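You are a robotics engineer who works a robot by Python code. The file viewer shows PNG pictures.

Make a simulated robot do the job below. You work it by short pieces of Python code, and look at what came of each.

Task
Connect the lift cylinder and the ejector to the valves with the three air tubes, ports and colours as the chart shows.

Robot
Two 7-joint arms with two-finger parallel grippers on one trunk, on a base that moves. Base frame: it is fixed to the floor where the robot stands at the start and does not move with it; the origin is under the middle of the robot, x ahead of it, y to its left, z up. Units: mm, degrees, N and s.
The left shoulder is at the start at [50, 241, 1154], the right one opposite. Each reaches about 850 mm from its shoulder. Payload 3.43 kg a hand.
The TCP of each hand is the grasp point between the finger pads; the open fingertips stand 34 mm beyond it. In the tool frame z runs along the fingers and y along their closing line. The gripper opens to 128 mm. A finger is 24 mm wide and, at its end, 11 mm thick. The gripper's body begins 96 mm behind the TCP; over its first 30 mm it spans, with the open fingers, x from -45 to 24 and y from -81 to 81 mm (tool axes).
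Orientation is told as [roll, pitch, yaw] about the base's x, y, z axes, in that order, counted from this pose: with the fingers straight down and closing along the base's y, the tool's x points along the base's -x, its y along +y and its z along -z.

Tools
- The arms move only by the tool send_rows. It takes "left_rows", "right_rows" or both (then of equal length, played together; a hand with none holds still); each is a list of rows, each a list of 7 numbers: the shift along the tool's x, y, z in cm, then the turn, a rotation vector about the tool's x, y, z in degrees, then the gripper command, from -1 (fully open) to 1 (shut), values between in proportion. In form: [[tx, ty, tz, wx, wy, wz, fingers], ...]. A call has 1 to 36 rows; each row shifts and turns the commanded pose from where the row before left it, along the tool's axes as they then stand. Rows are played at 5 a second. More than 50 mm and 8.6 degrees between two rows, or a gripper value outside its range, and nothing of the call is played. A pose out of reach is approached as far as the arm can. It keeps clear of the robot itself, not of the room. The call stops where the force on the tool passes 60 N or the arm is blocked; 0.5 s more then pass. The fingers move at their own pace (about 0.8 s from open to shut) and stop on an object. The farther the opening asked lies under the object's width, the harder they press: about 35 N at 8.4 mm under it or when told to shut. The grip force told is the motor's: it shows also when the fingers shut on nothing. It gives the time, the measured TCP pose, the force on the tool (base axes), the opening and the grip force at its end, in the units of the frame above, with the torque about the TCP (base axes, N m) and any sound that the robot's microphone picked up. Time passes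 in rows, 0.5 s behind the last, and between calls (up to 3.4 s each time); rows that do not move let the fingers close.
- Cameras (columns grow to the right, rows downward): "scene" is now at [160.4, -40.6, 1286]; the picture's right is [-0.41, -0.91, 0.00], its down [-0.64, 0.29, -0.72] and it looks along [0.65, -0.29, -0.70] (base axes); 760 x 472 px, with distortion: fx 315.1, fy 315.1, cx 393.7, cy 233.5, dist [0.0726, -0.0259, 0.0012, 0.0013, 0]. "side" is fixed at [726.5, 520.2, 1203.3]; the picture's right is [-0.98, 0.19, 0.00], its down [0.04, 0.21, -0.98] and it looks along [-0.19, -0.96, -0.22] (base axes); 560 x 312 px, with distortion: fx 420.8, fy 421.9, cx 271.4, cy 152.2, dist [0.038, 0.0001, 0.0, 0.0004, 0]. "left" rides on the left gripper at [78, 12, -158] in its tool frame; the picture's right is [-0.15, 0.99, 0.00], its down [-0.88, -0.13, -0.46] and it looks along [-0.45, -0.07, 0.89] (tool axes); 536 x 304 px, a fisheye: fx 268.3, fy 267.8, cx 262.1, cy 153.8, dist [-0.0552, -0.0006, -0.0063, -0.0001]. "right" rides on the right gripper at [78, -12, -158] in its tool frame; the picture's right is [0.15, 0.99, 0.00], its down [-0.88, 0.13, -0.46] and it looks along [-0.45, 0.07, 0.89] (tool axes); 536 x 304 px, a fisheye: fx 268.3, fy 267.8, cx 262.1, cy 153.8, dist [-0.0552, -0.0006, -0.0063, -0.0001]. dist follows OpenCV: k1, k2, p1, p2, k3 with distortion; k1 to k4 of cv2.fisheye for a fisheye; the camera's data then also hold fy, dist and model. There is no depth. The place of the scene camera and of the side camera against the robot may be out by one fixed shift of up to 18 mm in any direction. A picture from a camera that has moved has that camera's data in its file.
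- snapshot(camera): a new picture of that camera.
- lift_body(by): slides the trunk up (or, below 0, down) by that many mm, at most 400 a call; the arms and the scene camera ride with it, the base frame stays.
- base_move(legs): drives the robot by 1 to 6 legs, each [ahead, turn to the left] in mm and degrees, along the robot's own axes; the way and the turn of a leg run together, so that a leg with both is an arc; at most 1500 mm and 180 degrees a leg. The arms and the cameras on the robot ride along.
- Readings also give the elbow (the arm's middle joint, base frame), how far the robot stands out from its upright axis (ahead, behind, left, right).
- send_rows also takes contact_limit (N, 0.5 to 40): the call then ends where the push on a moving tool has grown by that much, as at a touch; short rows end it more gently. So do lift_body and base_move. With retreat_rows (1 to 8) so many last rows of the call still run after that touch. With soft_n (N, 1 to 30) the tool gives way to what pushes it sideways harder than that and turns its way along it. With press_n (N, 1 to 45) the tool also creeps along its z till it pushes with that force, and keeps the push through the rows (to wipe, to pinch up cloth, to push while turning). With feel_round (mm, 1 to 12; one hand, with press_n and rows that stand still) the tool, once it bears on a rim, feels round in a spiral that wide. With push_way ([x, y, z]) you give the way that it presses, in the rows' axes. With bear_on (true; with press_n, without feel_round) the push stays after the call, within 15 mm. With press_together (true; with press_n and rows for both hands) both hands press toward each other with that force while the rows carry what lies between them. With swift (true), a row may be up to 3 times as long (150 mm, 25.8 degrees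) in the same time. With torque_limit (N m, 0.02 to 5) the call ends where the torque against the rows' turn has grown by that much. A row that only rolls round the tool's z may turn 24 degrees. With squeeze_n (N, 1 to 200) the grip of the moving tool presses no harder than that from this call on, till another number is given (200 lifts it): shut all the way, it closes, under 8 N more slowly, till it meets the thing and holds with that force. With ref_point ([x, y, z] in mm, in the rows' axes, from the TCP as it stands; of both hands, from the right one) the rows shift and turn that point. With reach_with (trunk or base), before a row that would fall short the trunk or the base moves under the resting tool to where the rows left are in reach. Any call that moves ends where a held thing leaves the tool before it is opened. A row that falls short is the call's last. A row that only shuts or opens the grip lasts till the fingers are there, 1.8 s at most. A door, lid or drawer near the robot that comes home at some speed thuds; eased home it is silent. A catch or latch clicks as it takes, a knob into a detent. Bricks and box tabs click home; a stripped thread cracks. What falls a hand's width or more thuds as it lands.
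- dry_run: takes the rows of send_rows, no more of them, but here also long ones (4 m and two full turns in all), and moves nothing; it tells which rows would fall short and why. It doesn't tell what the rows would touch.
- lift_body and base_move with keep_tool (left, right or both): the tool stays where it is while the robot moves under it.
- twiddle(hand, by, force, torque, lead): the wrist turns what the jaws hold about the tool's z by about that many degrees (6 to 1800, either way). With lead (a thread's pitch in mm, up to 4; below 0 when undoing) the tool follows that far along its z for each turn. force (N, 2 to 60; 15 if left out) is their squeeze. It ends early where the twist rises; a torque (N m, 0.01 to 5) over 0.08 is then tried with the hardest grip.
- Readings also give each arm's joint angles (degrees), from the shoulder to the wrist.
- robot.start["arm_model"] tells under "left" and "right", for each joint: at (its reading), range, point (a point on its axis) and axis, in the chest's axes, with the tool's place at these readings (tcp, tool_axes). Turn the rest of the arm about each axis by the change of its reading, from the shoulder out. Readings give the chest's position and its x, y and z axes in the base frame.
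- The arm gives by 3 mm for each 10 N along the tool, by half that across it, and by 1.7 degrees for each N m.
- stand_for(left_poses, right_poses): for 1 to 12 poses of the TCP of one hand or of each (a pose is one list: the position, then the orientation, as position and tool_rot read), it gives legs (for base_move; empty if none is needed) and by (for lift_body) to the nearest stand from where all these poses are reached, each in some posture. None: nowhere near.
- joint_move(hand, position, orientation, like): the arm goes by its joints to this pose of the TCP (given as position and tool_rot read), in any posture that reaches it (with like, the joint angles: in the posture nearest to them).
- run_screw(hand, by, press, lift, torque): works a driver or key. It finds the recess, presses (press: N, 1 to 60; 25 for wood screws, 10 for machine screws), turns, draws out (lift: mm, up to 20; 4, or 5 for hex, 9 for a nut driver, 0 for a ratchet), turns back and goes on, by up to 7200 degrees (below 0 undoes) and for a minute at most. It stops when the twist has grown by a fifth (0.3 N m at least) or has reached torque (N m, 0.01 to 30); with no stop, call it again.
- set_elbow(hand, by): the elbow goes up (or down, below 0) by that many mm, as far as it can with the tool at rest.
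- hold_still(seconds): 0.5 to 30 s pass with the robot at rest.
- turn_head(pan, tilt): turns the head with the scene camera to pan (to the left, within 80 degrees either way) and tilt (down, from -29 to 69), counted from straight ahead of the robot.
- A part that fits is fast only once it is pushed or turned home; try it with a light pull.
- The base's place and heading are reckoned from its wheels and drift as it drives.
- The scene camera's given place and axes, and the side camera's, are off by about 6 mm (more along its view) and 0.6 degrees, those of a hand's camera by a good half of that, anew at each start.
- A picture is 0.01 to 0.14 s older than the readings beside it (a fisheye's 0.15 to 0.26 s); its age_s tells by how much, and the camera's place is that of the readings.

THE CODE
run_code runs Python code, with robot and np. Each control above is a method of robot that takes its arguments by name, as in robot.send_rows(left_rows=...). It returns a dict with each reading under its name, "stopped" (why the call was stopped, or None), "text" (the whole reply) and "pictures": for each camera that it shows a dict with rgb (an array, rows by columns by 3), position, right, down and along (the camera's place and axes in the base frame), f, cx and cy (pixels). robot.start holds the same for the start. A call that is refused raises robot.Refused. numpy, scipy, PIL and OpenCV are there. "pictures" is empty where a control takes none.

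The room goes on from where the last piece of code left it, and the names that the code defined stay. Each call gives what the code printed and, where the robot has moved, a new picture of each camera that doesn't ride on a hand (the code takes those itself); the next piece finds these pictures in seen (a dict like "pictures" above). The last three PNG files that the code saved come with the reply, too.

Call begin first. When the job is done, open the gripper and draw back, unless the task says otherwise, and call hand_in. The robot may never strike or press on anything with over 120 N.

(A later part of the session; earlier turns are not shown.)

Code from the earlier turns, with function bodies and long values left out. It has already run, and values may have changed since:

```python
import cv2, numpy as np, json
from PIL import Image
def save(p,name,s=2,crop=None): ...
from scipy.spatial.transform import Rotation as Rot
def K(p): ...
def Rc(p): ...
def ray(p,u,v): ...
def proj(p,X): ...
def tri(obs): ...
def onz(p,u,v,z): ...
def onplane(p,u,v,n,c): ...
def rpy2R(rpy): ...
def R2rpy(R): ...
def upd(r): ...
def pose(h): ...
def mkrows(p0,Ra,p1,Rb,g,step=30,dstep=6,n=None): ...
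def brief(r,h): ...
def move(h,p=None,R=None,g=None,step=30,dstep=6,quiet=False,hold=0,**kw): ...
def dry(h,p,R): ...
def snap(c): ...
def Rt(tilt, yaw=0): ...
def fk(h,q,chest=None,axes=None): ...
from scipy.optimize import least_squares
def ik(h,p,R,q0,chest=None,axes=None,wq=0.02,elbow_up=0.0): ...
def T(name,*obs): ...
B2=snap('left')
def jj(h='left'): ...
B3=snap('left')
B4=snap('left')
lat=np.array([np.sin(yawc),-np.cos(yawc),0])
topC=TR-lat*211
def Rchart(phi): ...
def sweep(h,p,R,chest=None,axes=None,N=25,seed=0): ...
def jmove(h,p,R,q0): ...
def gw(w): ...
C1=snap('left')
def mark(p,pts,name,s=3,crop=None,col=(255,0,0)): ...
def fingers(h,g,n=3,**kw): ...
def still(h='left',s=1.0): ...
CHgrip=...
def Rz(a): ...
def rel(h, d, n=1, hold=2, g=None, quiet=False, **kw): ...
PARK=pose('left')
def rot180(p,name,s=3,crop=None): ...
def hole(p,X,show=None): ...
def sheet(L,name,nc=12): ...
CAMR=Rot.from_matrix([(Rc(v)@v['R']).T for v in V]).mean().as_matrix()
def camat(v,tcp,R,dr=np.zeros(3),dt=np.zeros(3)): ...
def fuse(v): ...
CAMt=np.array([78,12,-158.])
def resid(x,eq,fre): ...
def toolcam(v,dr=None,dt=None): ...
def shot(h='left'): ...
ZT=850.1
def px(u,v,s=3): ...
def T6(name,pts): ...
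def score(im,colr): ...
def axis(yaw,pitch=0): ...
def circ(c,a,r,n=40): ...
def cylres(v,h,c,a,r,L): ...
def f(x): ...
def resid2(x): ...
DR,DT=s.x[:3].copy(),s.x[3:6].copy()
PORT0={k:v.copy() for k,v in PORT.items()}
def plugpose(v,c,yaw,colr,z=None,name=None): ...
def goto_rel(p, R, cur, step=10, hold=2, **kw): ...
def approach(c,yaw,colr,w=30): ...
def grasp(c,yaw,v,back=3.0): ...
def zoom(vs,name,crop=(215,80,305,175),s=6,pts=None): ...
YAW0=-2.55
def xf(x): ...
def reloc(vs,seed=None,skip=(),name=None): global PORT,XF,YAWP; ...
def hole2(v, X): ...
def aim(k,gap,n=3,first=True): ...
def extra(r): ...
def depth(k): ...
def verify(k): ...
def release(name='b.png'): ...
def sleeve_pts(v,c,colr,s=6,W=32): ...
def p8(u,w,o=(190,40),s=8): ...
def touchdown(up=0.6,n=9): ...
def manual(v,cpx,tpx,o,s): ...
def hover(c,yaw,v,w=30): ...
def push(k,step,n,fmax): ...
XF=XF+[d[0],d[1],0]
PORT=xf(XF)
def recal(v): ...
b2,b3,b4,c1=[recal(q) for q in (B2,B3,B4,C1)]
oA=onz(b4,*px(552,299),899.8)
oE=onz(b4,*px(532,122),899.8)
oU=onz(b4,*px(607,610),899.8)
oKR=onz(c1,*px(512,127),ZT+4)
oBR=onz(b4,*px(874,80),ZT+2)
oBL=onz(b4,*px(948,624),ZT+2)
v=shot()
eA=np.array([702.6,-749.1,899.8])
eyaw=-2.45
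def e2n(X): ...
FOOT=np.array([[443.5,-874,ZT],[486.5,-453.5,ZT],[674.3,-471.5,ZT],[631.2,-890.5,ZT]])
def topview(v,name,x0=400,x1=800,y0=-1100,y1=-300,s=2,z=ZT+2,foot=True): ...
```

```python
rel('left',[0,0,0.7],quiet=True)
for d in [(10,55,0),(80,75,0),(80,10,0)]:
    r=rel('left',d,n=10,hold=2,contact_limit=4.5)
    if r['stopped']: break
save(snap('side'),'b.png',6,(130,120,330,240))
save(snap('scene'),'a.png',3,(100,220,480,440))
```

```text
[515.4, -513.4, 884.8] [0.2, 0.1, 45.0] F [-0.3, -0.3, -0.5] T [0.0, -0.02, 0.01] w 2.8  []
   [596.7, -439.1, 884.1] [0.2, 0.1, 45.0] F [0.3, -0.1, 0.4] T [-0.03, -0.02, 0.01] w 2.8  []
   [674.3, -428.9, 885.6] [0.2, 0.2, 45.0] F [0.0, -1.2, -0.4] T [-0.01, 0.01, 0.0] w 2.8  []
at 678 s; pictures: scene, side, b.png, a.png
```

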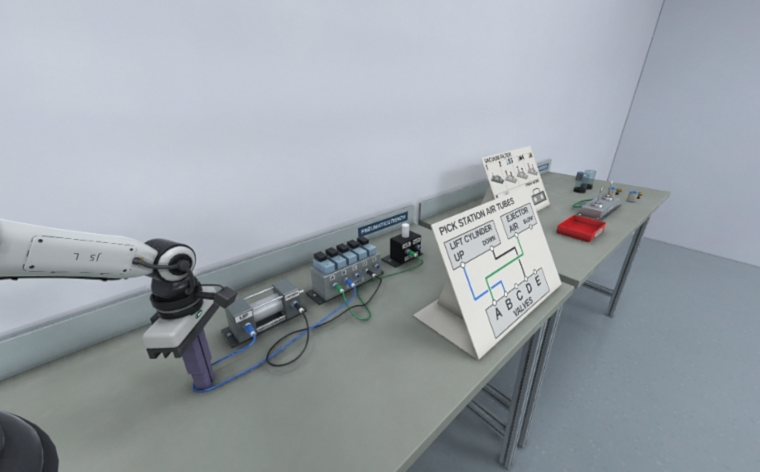

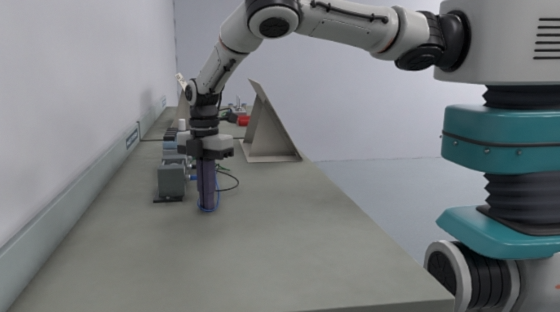

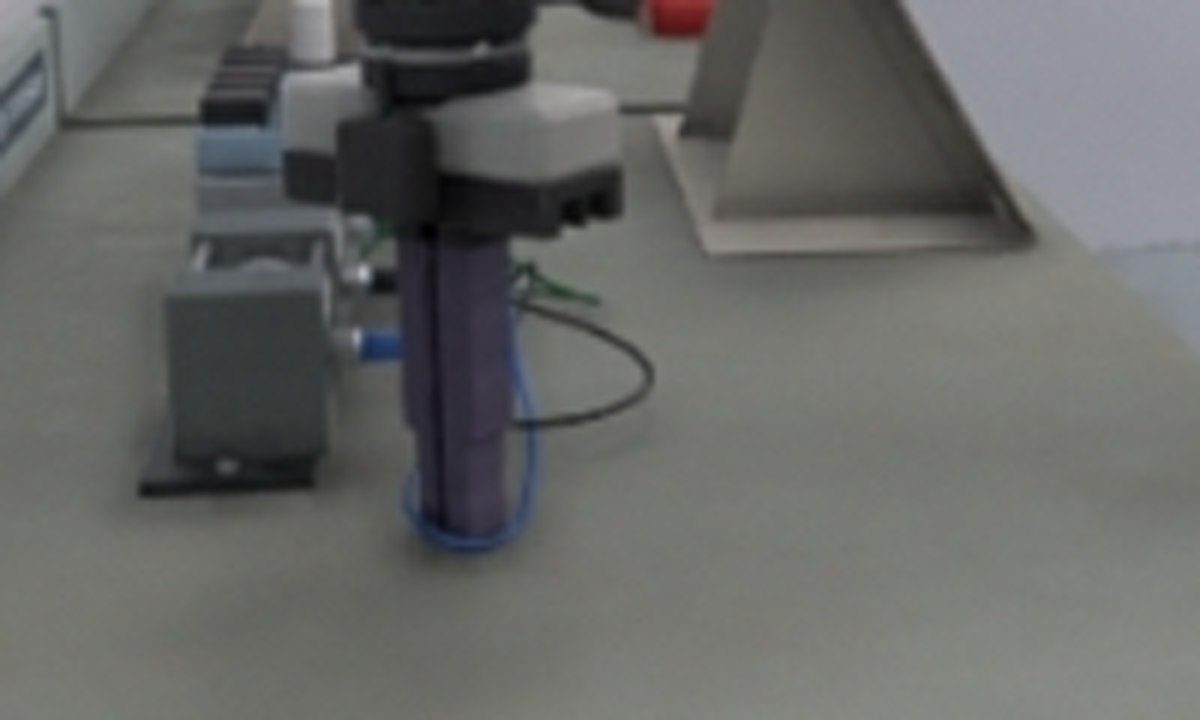

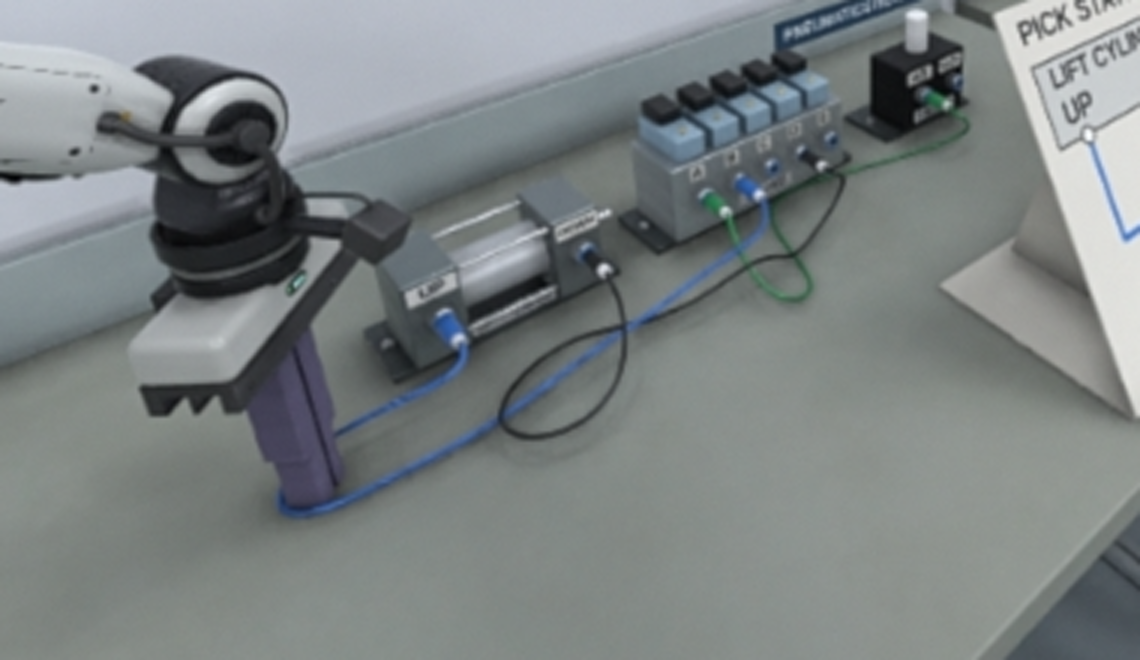

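```python
r=rel('left',[25,0,0],n=4,hold=1,contact_limit=4.5)
r=rel('left',[-3,-8,0],n=2,hold=0)
r=rel('left',[0,0,70],n=7,hold=0,contact_limit=4.5)
r=move('left',[660,-520,1030],[0,0,10],g=gw(128),quiet=True)
r=move('left',[640,-660,1020],[0,0,-3.5],hold=2);jj()
v=shot();save(v,'b.png',3);topview(v,'a.png')
```

```text
[700.8, -428.8, 884.2] [0.2, 0.2, 45.0] F [-1.9, -2.4, 0.2] T [-0.01, 0.03, 0.03] w 2.8  []
   [698.4, -435.1, 885.0] [0.2, 0.1, 45.0] F [-1.0, -1.2, -0.2] T [-0.02, 0.04, 0.02] w 2.8  []
   [697.9, -436.9, 953.5] [0.2, 0.1, 45.0] F [-0.4, 0.2, -0.1] T [-0.02, 0.04, 0.03] w 2.8  []
left t 686.2 pos [637.9, -658.0, 1018.4] rot [-0.2, 0.1, -3.6] F [0.1, -0.7, 0.5] T [0.03, -0.01, 0.0] w 127.9 gf 0.0 stop None
    left joints allow a turn about the tool's z of: [60.0, -280.0]
   q [66.7, 72.6, -50.2, 62.5, -104.2, 101.9, -105.1] elbow [560.7, -372.7, 1196.6] chest [36.3, -195.8, 1226.9] base [36.4, -195.4, -92.5]
at 686 s; pictures: scene, side, b.png, a.png
```

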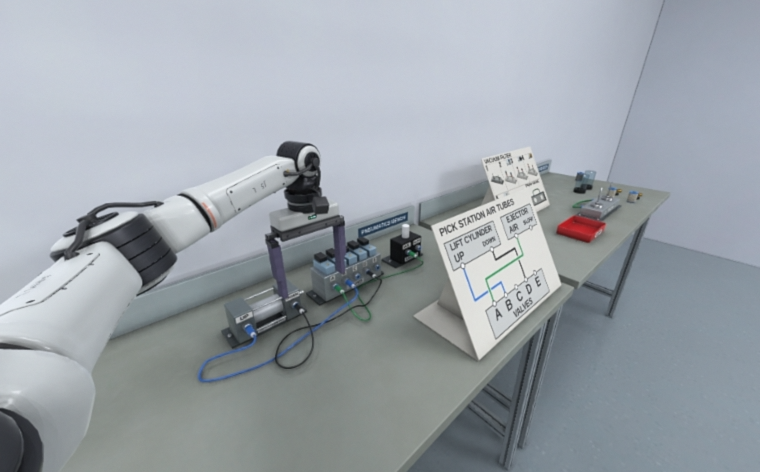

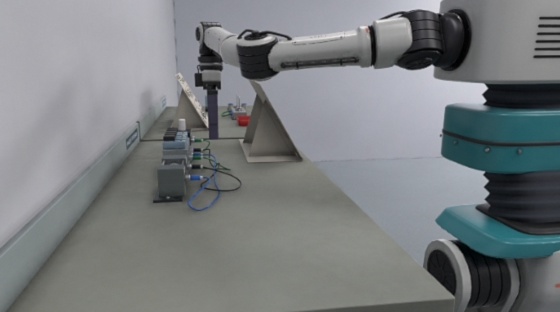

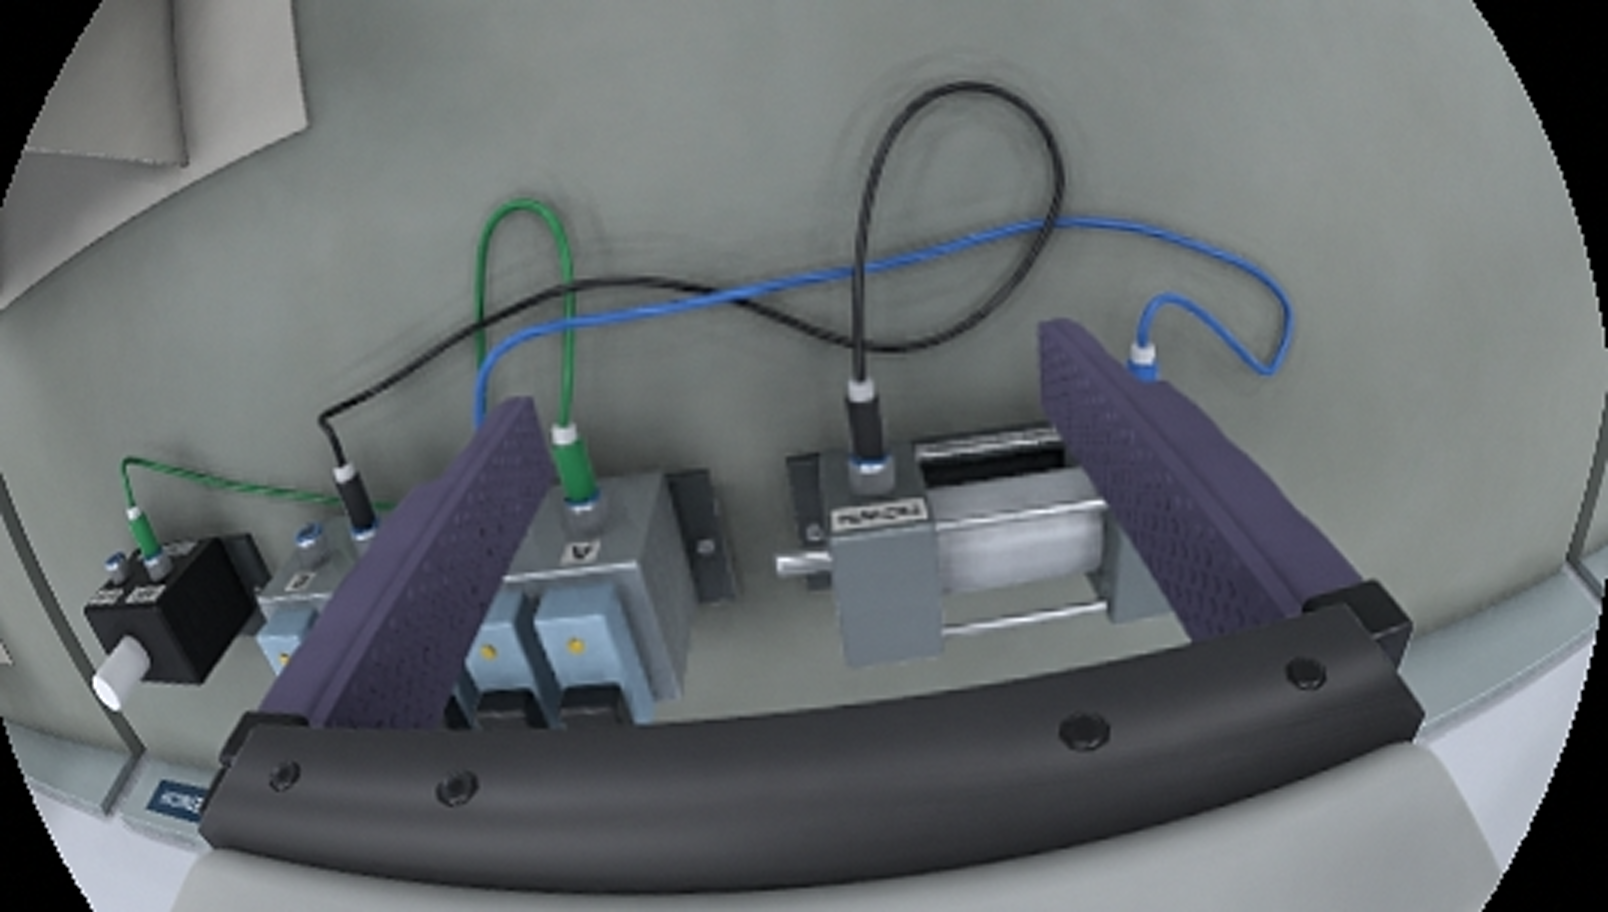

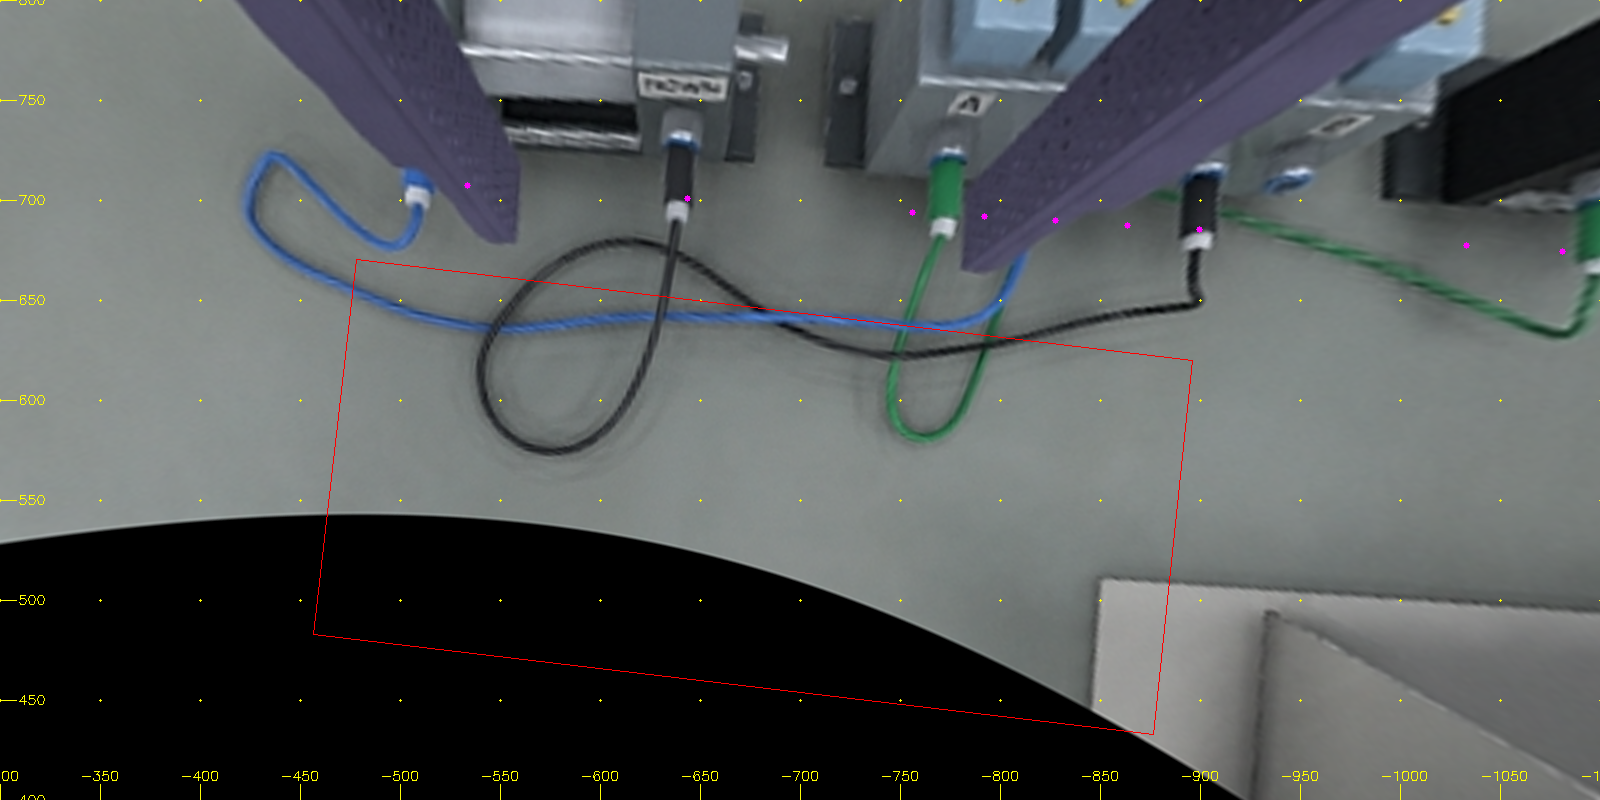

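```python
r=move('left',[660,-560,1100],[0,0,10],quiet=True);jj()
p,R=pose('left')
jmove('left',p,R,[25,118,-35,85,-60,80,-90])
r=upd(robot.base_move(legs=[[450,0]]));brief(r,'left');jj()
r=move('left',[660,-900,1020],[0,0,-3.5],hold=2);jj()
v=shot();mark(v,list(PORT.values()),'a.png',3)
```

```text
q [67.0, 89.8, -45.7, 76.4, -95.2, 110.5, -92.0] elbow [582.4, -290.1, 1232.0] chest [36.2, -196.3, 1226.9] base [36.4, -195.4, -92.6]
ik [  3.3 116.4 -17.5  76.5 -61.   83.8 -97.5] 0.01 [ 554.8 -279.9 1360. ]
left t 690.4 pos [661.4, -560.8, 1102.2] rot [-0.1, 0.2, 10.0] F [-0.6, 0.6, 0.3] T [0.0, 0.01, -0.01] w 127.9 gf 0.1 stop None
   q [3.3, 116.0, -16.6, 75.9, -61.4, 84.9, -97.5] elbow [555.0, -280.9, 1353.2] chest [35.3, -196.4, 1224.1] base [36.4, -195.4, -92.5]
left t 693.7 pos [639.6, -1011.1, 1100.6] rot [-0.1, 0.3, 9.6] F [0.1, 0.2, 0.8] T [-0.03, 0.0, 0.04] w 127.9 gf 0.0 stop None
   q [3.7, 115.9, -16.9, 76.2, -61.5, 84.9, -97.4] elbow [534.3, -728.4, 1355.6] chest [17.3, -640.8, 1223.3] base [16.2, -638.9, -93.1]
left t 695.1 pos [659.3, -897.9, 1020.2] rot [-0.1, -0.3, -3.4] F [0.8, -0.6, -1.3] T [0.03, -0.04, 0.0] w 127.9 gf 0.0 stop None
    left joints allow a turn about the tool's z of: [60.0, -340.0]
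   q [31.7, 122.4, -59.0, 93.2, -62.3, 68.2, -116.7] elbow [532.6, -644.7, 1357.4] chest [17.2, -641.2, 1223.3] base [16.2, -639.1, -93.1]
at 695 s; pictures: scene, side, a.png
```

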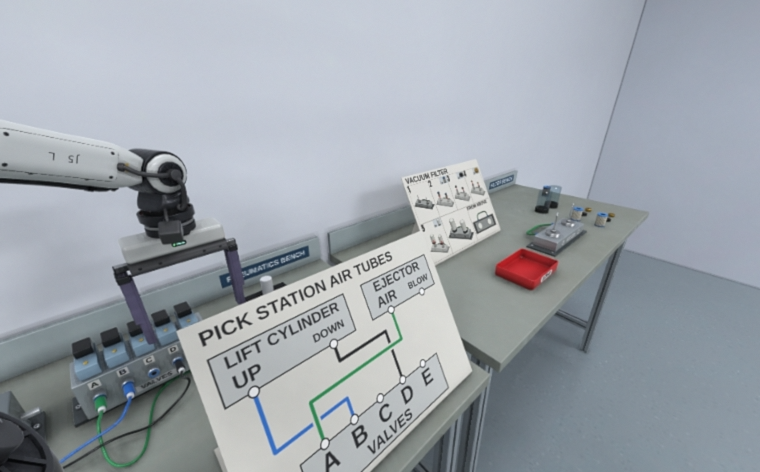

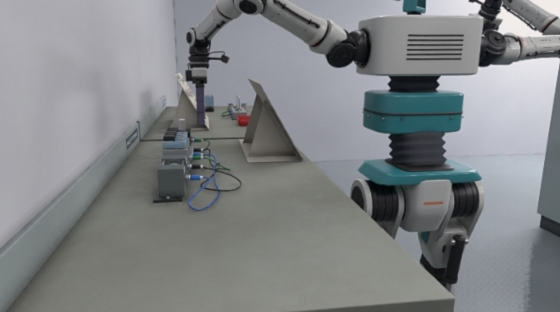

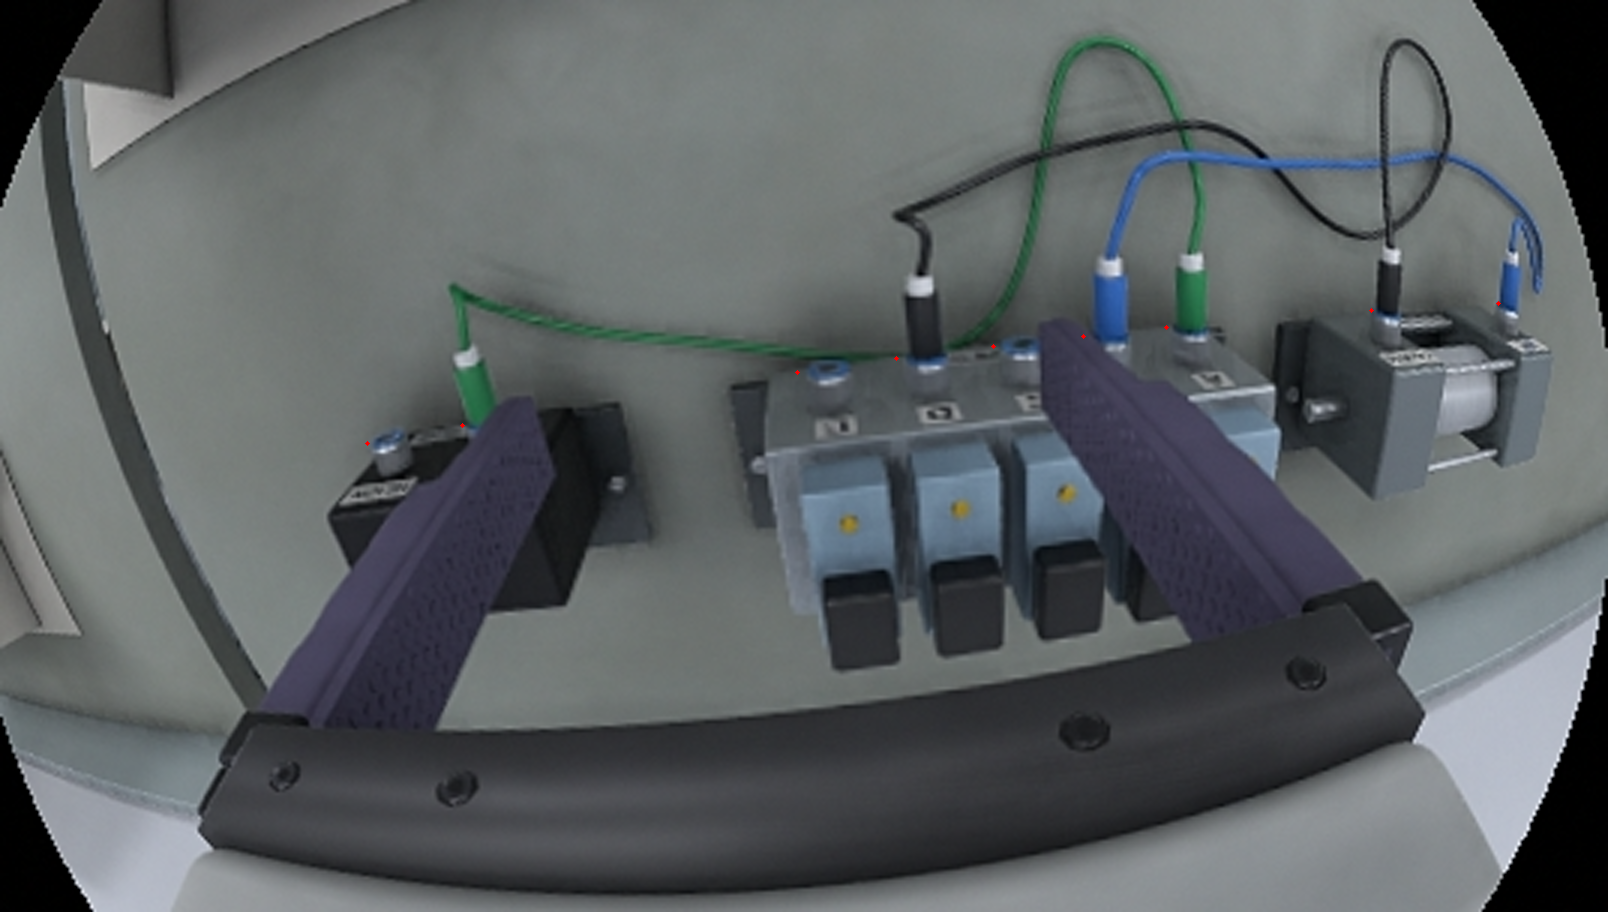

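```python
def reloc_man(v,obs):
    global XF,PORT,YAWP
    s=least_squares(lambda x:np.concatenate([proj(v,xf(x)[k])-px(*uv) for k,uv in obs.items()]),XF);XF=s.x;PORT=xf(XF);YAWP=YAW0+XF[2];print(XF,YAWP,s.fun)
reloc_man(v,{'E':(829,370),'C':(1021,346),'BLOW':(388,439),'DOWN':(1387,313),'UP':(1510,307)})
cC=PORT0['C'];pg=Rz(XF[2])@(PARK[0]-cC)+cC+[XF[0],XF[1],0];Rg2=Rz(XF[2])@PARK[1];pg[2]=1108
print(pg,R2rpy(Rg2))
r=move('left',[650,-920,1190],[0,0,45],g=gw(50),quiet=True)
r=move('left',[610,-950,1215],Rt(15,-92),quiet=True);jj()
r=move('left',pg-Rg2[:,2]*130,Rg2,quiet=True);jj()
r=move('left',pg-Rg2[:,2]*65,Rg2,hold=1);jj()
v=shot()
tc=pg+Rz(XF[2]+3.2)@(topC-CHgrip[0]);la=Rz(XF[2]+3.2)@lat
mark(v,[tc+la*k for k in range(-200,211,20)],'a.png')
```

```text
[-11.4  -6.   -1.1] -3.6720113667813106 [-0.1 -0.1  0.3 -0.1  0.1  0.1 -0.1  0.  -0.8  0. ]
[  452.4 -1039.4  1108. ] [ 33.9  26.1 102.3]
   q [32.0, 134.7, -36.1, 90.5, -47.3, 80.4, -23.7] elbow [488.5, -615.5, 1409.2] chest [17.4, -641.1, 1223.7] base [16.2, -639.1, -93.1]
   q [50.0, 128.4, -48.8, 98.2, -28.1, 75.0, -17.4] elbow [514.6, -586.2, 1351.7] chest [17.2, -641.1, 1223.7] base [16.2, -639.1, -93.1]
left t 702.7 pos [481.4, -1006.2, 1157.0] rot [34.1, 26.4, 102.4] F [0.1, 0.2, -0.6] T [0.01, -0.03, -0.02] w 50.5 gf 0.0 stop None
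    left joints allow a turn about the tool's z of: [170.0, -220.0]
   q [48.6, 125.1, -51.7, 105.4, -30.8, 64.0, -15.5] elbow [524.4, -601.1, 1343.6] chest [17.2, -641.1, 1223.7] base [16.2, -639.0, -93.1]
at 703 s; pictures: scene, side, a.png
```

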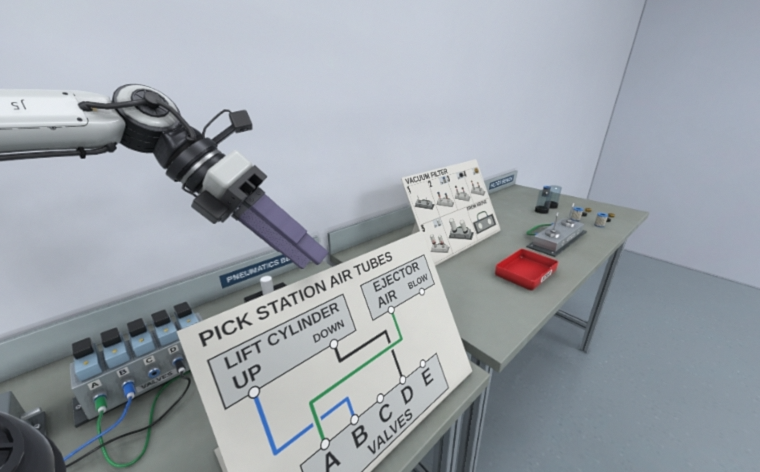

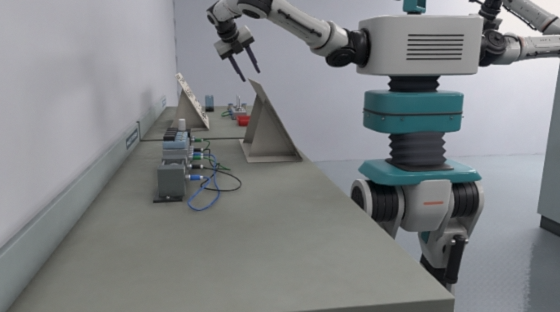

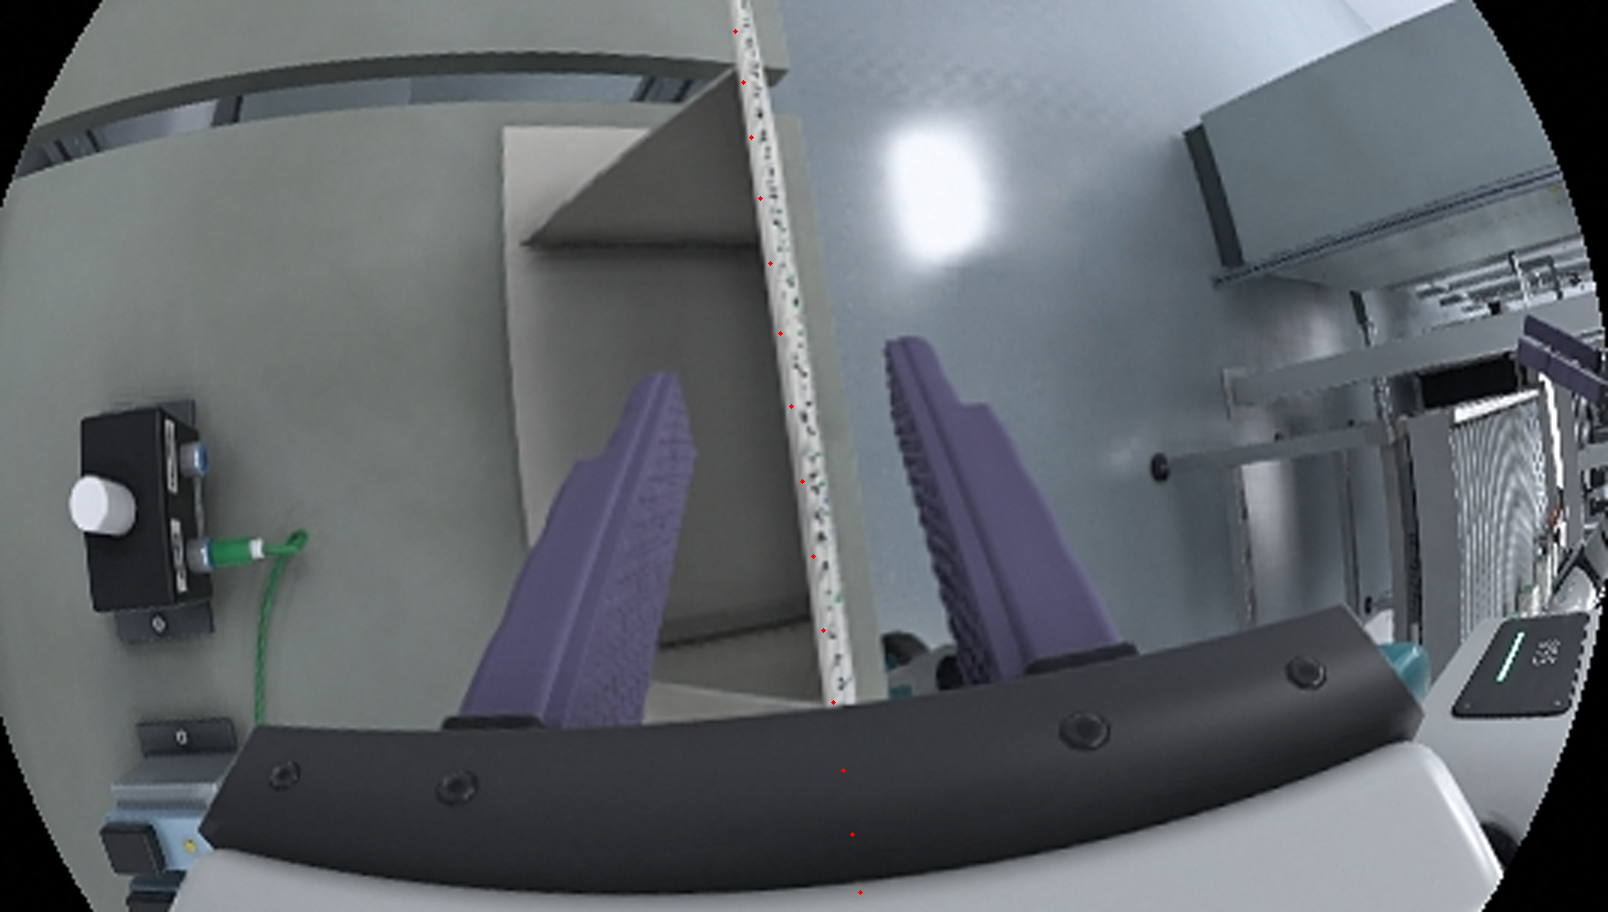

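```python
r=move('left',pg,Rg2,contact_limit=4,step=15)
if not r['stopped']:
    fingers('left',gw(14));fingers('left',1.0,4)
    G2=pose('left')
    r=rel('left',[0,0,20],n=5,hold=3,contact_limit=8)
    v=shot();save(v,'b.png',2)
    if not r['stopped'] and 1.5<r['left_grip_width']<5:
        r=upd(robot.base_move(legs=[[-385,0]],contact_limit=8));brief(r,'left');jj()
v=shot();mark(v,list(PORT.values()),'a.png',3)
```

```text
left t 705.9 pos [453.7, -1041.7, 1108.2] rot [34.3, 25.9, 102.4] F [0.1, 0.4, -0.4] T [0.02, -0.01, 0.01] w 50.5 gf 0.0 stop None
    left joints allow a turn about the tool's z of: [170.0, -230.0]
left t 707.0 pos [453.5, -1041.9, 1108.4] rot [33.9, 25.7, 102.2] F [0.5, -0.5, 0.6] T [0.0, -0.04, 0.01] w 14.3 gf 0.1 stop None
    left joints allow a turn about the tool's z of: [170.0, -230.0]
left t 708.4 pos [453.3, -1041.8, 1108.4] rot [33.8, 25.8, 102.3] F [0.7, -0.5, 1.1] T [-0.03, -0.01, -0.03] w 2.8 gf 34.6 stop None
    left joints allow a turn about the tool's z of: [170.0, -230.0]
   [452.6, -1040.6, 1126.1] [33.5, 25.8, 102.1] F [0.2, 0.3, -2.5] T [-0.01, -0.17, 0.0] w 2.8  []
left t 718.4 pos [475.5, -658.3, 1128.1] rot [33.5, 25.9, 102.2] F [0.8, 0.3, -2.3] T [0.0, -0.16, 0.01] w 2.8 gf 34.8 stop None
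   q [43.1, 119.5, -48.0, 108.2, -35.3, 56.6, -10.2] elbow [558.7, -249.7, 1333.0] chest [38.2, -262.0, 1224.8] base [41.9, -259.9, -92.8]
at 718 s; pictures: scene, side, b.png, a.png
```

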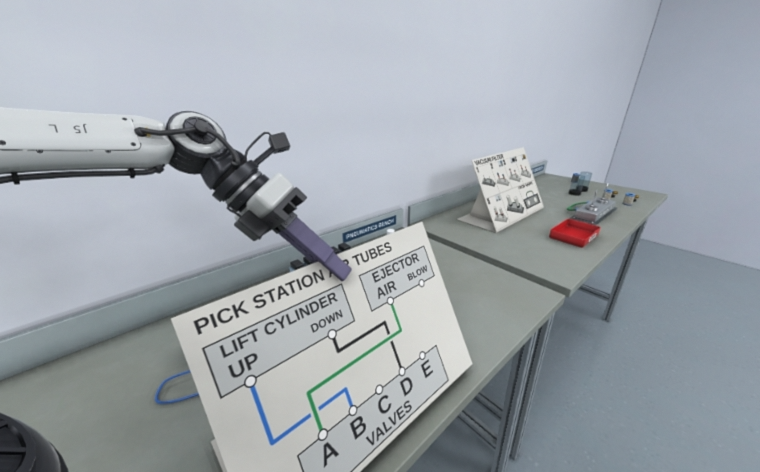

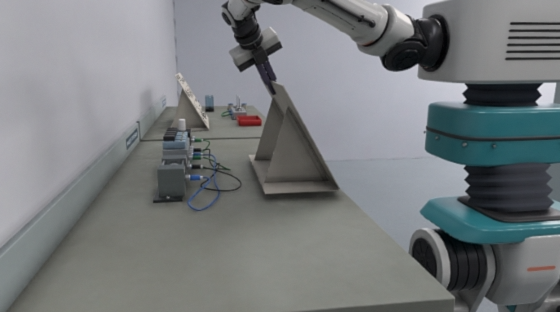

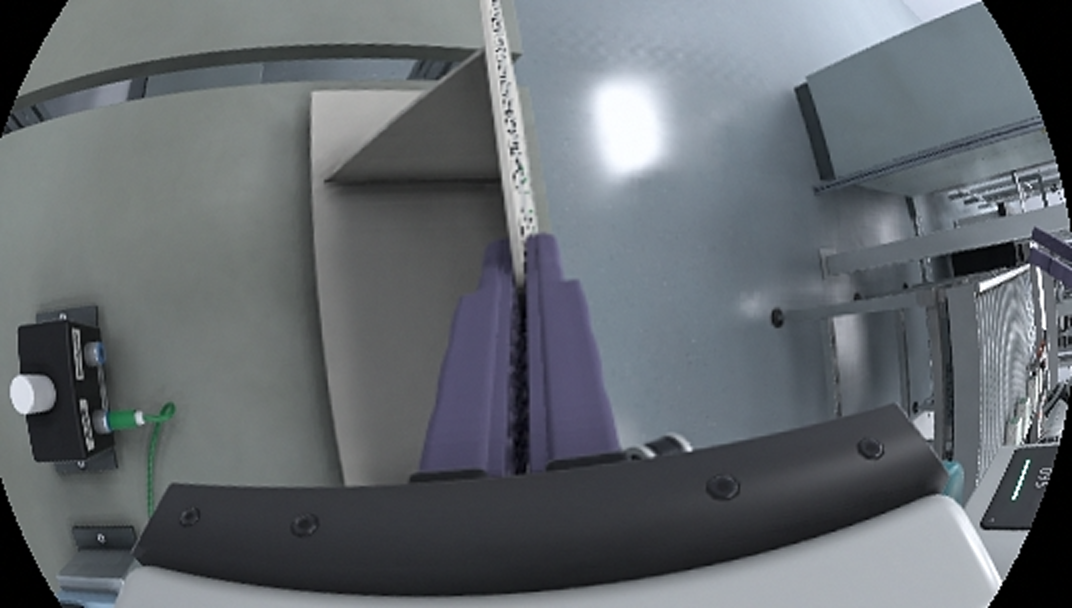

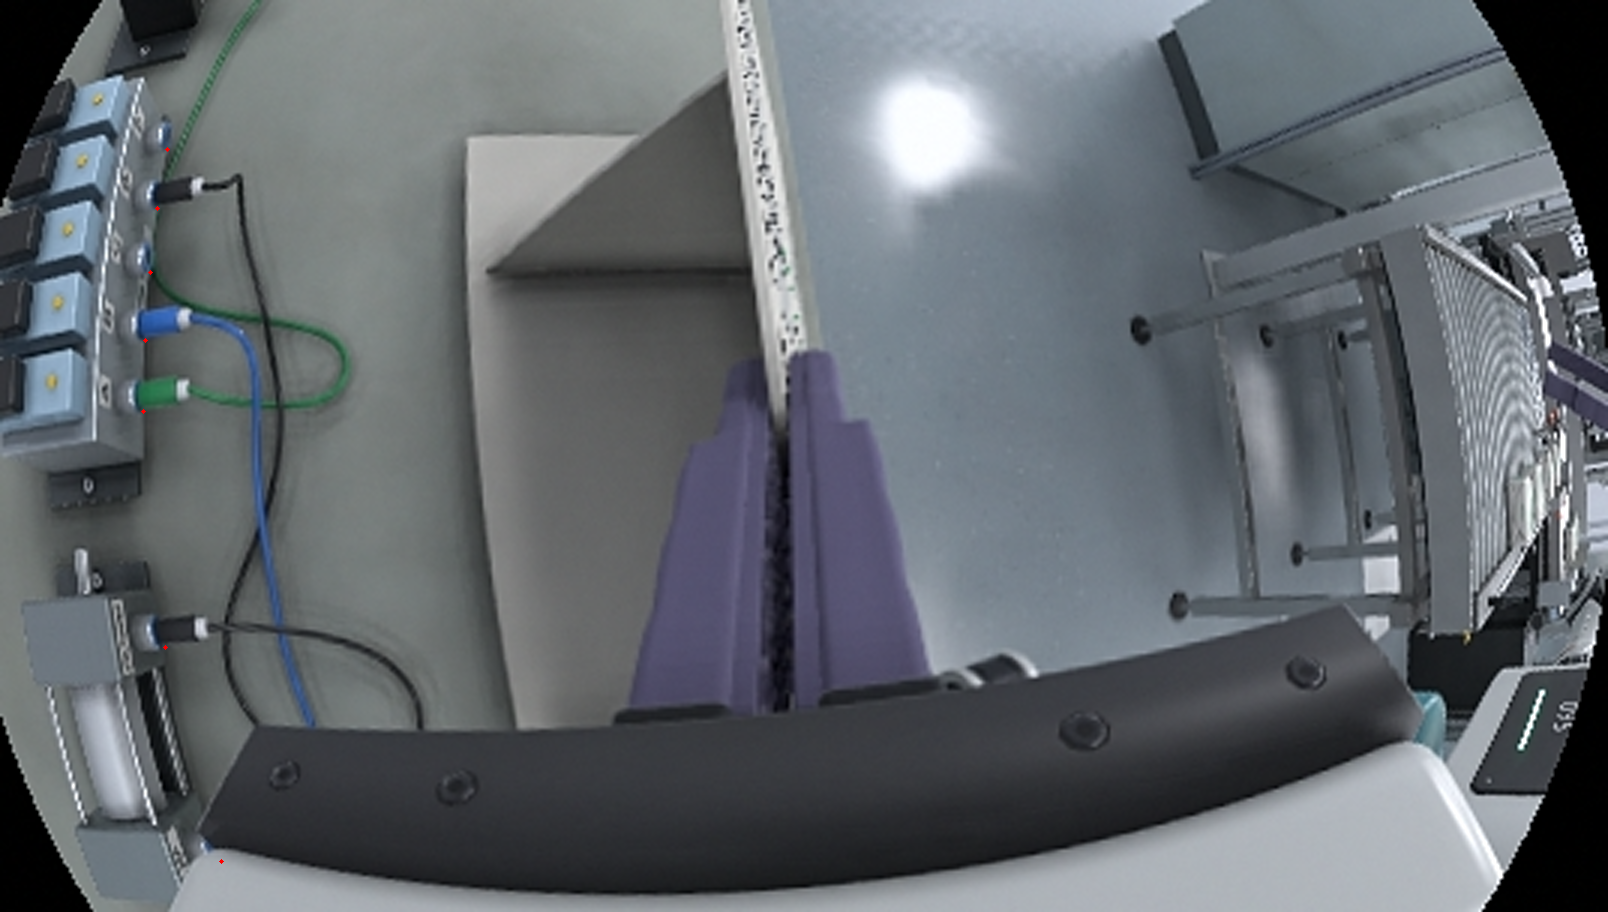

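```python
reloc_man(v,{'E':(164,133),'D':(153,192),'C':(145,257),'B':(139,324),'A':(137,394),'DOWN':(153,631)})
tg=e2n(CHgrip[0]);Rtg=Rz(YAWP-eyaw)@CHgrip[1];print(tg,R2rpy(Rtg),pose('left')[0])
fwd=axis(-5.7+YAWP-eyaw)
Rs=Rot.from_rotvec(np.cross([0,0,1],fwd)*np.radians(0.35)).as_matrix()@Rtg
r=move('left',tg-fwd*115+[0,0,18],Rs,step=8,hold=1,contact_limit=5)
r=move('left',tg-fwd*115+[0,0,4],Rs,step=4,hold=3,contact_limit=5)
for i in range(9):
    r=rel('left',[0,0,-0.6],hold=4,quiet=True);print(r['left_position'],r['left_mean force'],r['left_ft_torque'])
    if r['left_mean force'][2]>-1.9: break
v=shot();save(v,'a.png',3);save(snap('side'),'b.png',6,(130,120,350,240))
```

```text
[ -7.8 -15.3  -1.4] -3.9517352669504553 [ 0.2  0.9  0.2  0.5 -0.  -0.2 -0.  -0.2 -0.3  0.   0.1 -0.7]
[ 607.7 -672.7 1108.4] [33.7 26.  99. ] [ 475.5 -658.3 1128.1]
left t 719.8 pos [492.3, -659.0, 1123.4] rot [34.3, 26.0, 98.9] F [-0.3, 0.3, -2.7] T [-0.02, -0.14, 0.01] w 2.8 gf 35.2 stop None
    left joints allow a turn about the tool's z of: [170.0, -230.0]
left t 721.2 pos [495.4, -659.3, 1114.7] rot [34.3, 25.8, 99.3] F [0.4, -1.2, -2.5] T [0.02, -0.18, 0.02] w 2.8 gf 34.8 stop None
    left joints allow a turn about the tool's z of: [170.0, -240.0]
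[494.9, -659.6, 1113.8] [0.24, 0.1, -2.78] [0.0, -0.16, 0.0]
[494.8, -659.6, 1113.7] [0.16, 0.23, -2.57] [0.0, -0.16, 0.01]
[495.7, -659.0, 1113.2] [-0.25, 0.06, -2.79] [0.03, -0.17, -0.05]
[495.7, -659.0, 1113.2] [-0.18, 0.05, -2.8] [0.01, -0.15, -0.04]
[495.4, -659.7, 1111.7] [0.09, -0.22, -2.44] [0.02, -0.19, 0.03]
[495.5, -658.8, 1111.9] [-0.05, -0.37, -2.53] [0.02, -0.14, 0.02]
[495.5, -658.7, 1111.9] [0.04, 0.2, -2.89] [0.01, -0.15, 0.0]
[495.0, -657.7, 1109.7] [-0.2, 0.13, -2.46] [0.02, -0.15, -0.04]
[496.3, -657.6, 1108.8] [0.21, 0.15, -3.19] [-0.01, -0.17, -0.04]
at 731 s; pictures: scene, side, a.png, b.png
```

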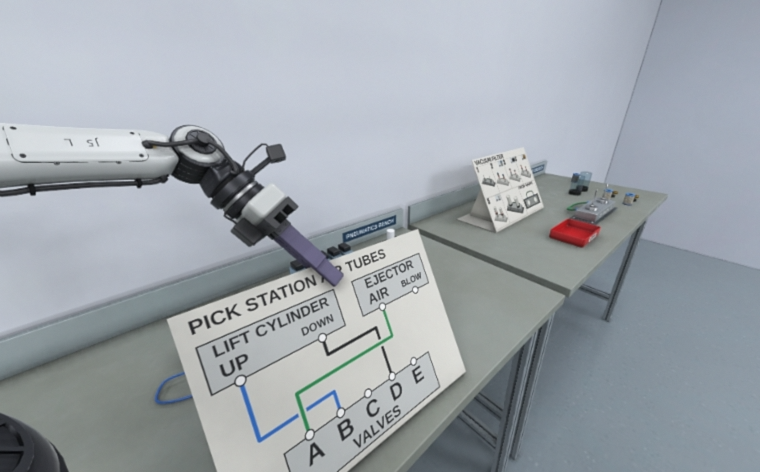

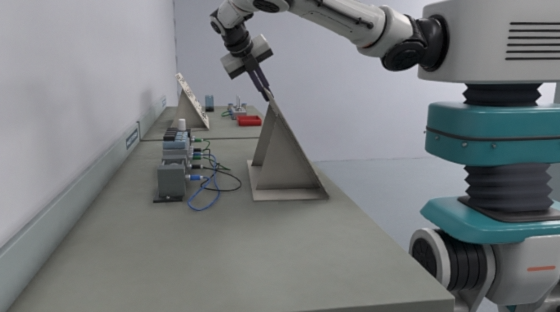

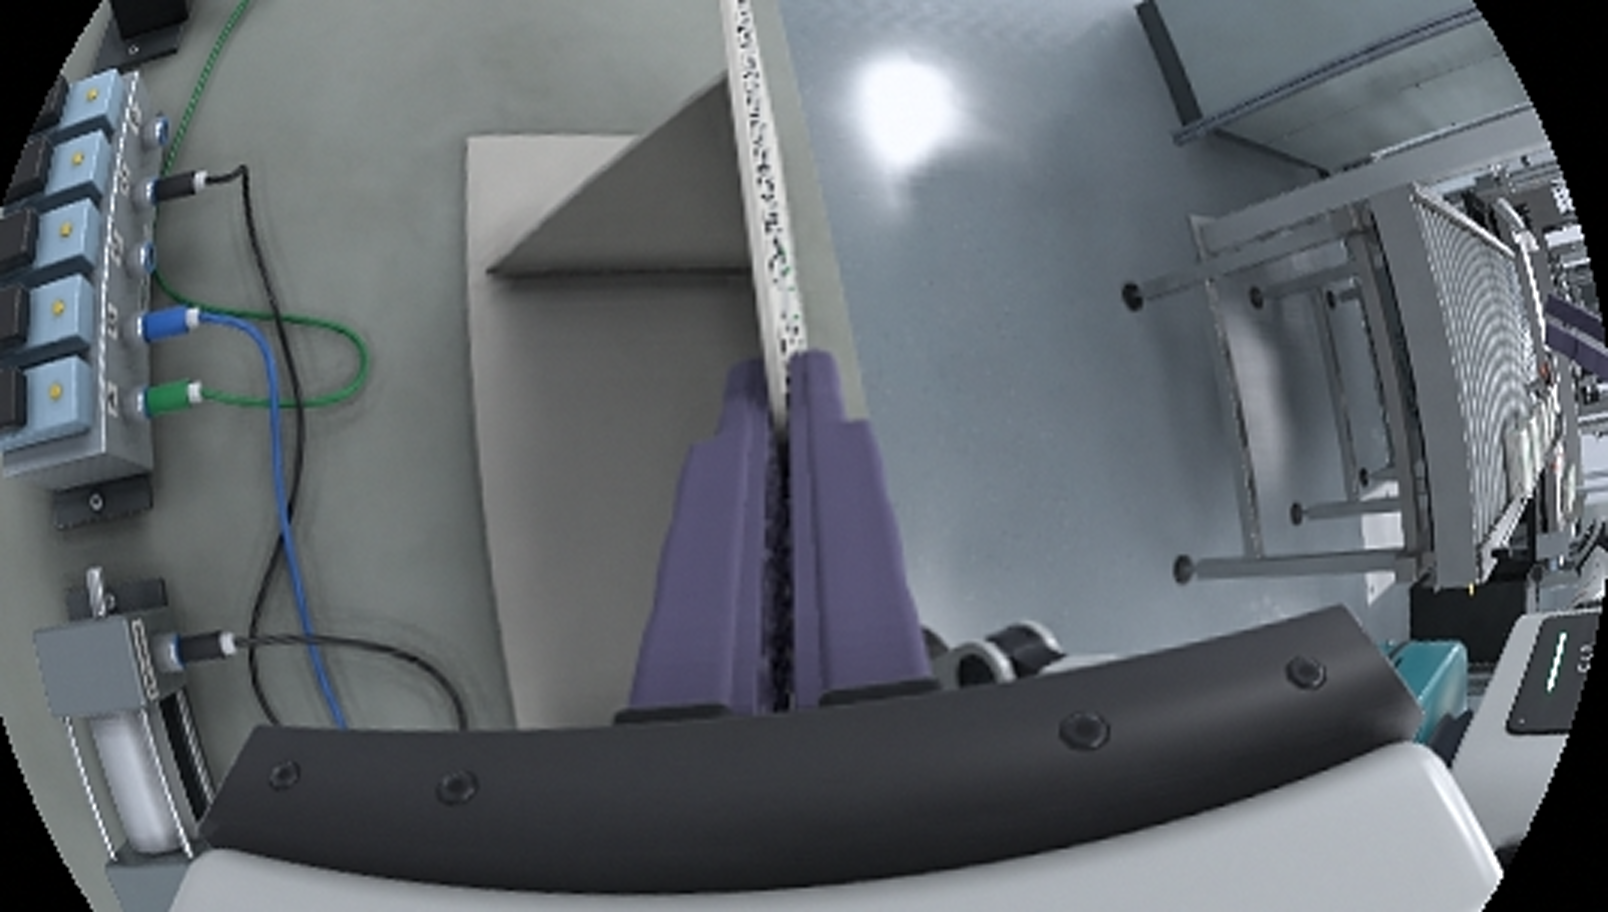

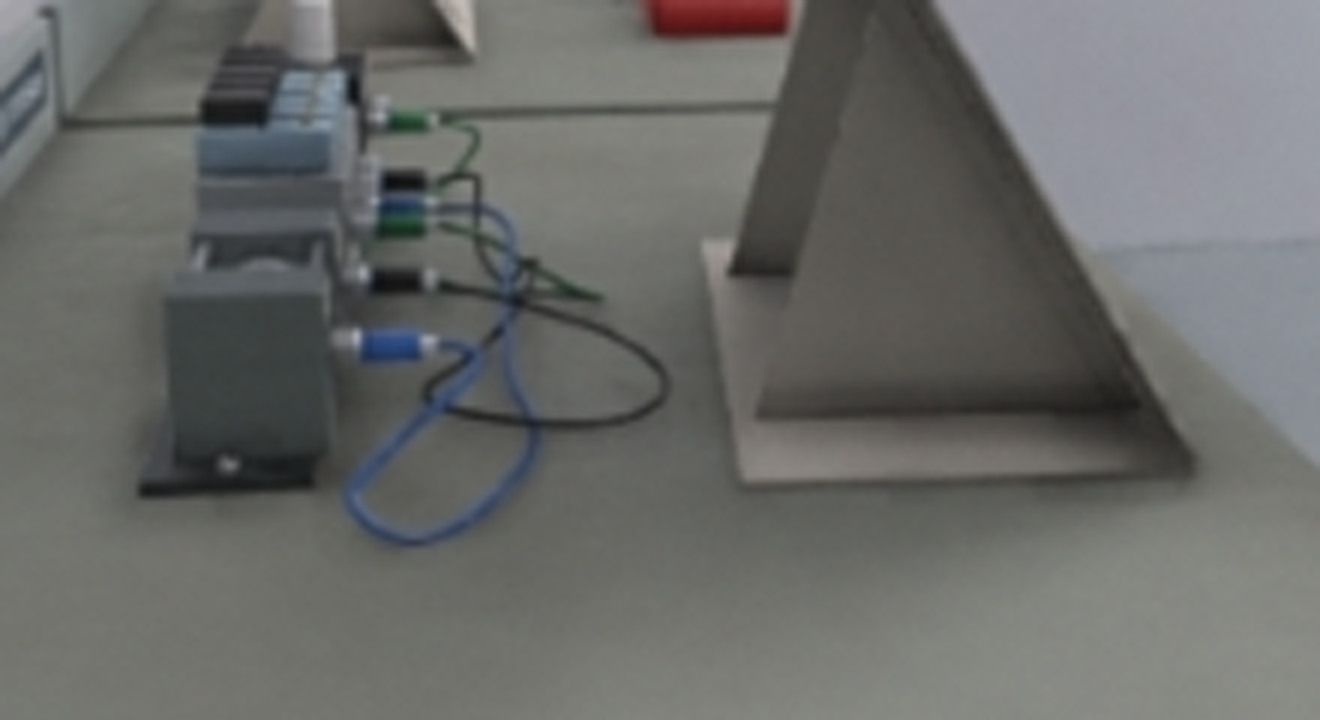

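```python
for i in range(7):
    r=rel('left',[0,0,-0.5],hold=4,quiet=True);print(r['left_position'],r['left_mean force'],r['left_ft_torque'])
    if r['left_mean force'][2]>-2.0: break
lft=np.cross([0,0,1],fwd)
r=rel('left',fwd*25+lft*8,n=6,hold=3,contact_limit=5);print(r['left_mean force'])
r=rel('left',fwd*30,n=6,hold=3,contact_limit=5);print(r['left_mean force'])
r=rel('left',fwd*15,n=4,hold=3,contact_limit=5);print(r['left_mean force'],(pose('left')[0]-tg)@fwd,(pose('left')[0]-tg)@lft)
v=shot();save(v,'a.png',3);save(snap('side'),'b.png',6,(130,120,350,240))
```

```text
[494.8, -659.2, 1108.4] [0.08, -0.01, -1.79] [0.73, -0.48, -0.13]
   [522.0, -654.4, 1108.4] [34.2, 25.8, 99.3] F [-0.1, -0.7, -3.7] T [0.02, -0.16, 0.01] w 2.8  []
[-0.33, -0.06, -2.84]
   [550.8, -656.8, 1107.8] [34.2, 25.8, 99.3] F [-0.3, -0.5, -2.5] T [0.01, -0.16, -0.04] w 2.8  []
[-0.07, 0.33, -2.47]
   [565.6, -659.0, 1108.3] [33.9, 25.8, 99.5] F [-0.2, 0.0, -3.3] T [0.0, -0.08, 0.04] w 2.8  []
[-0.48, 0.03, -2.65] -43.52493804213807 8.354504222765835
at 738 s; pictures: scene, side, a.png, b.png
```

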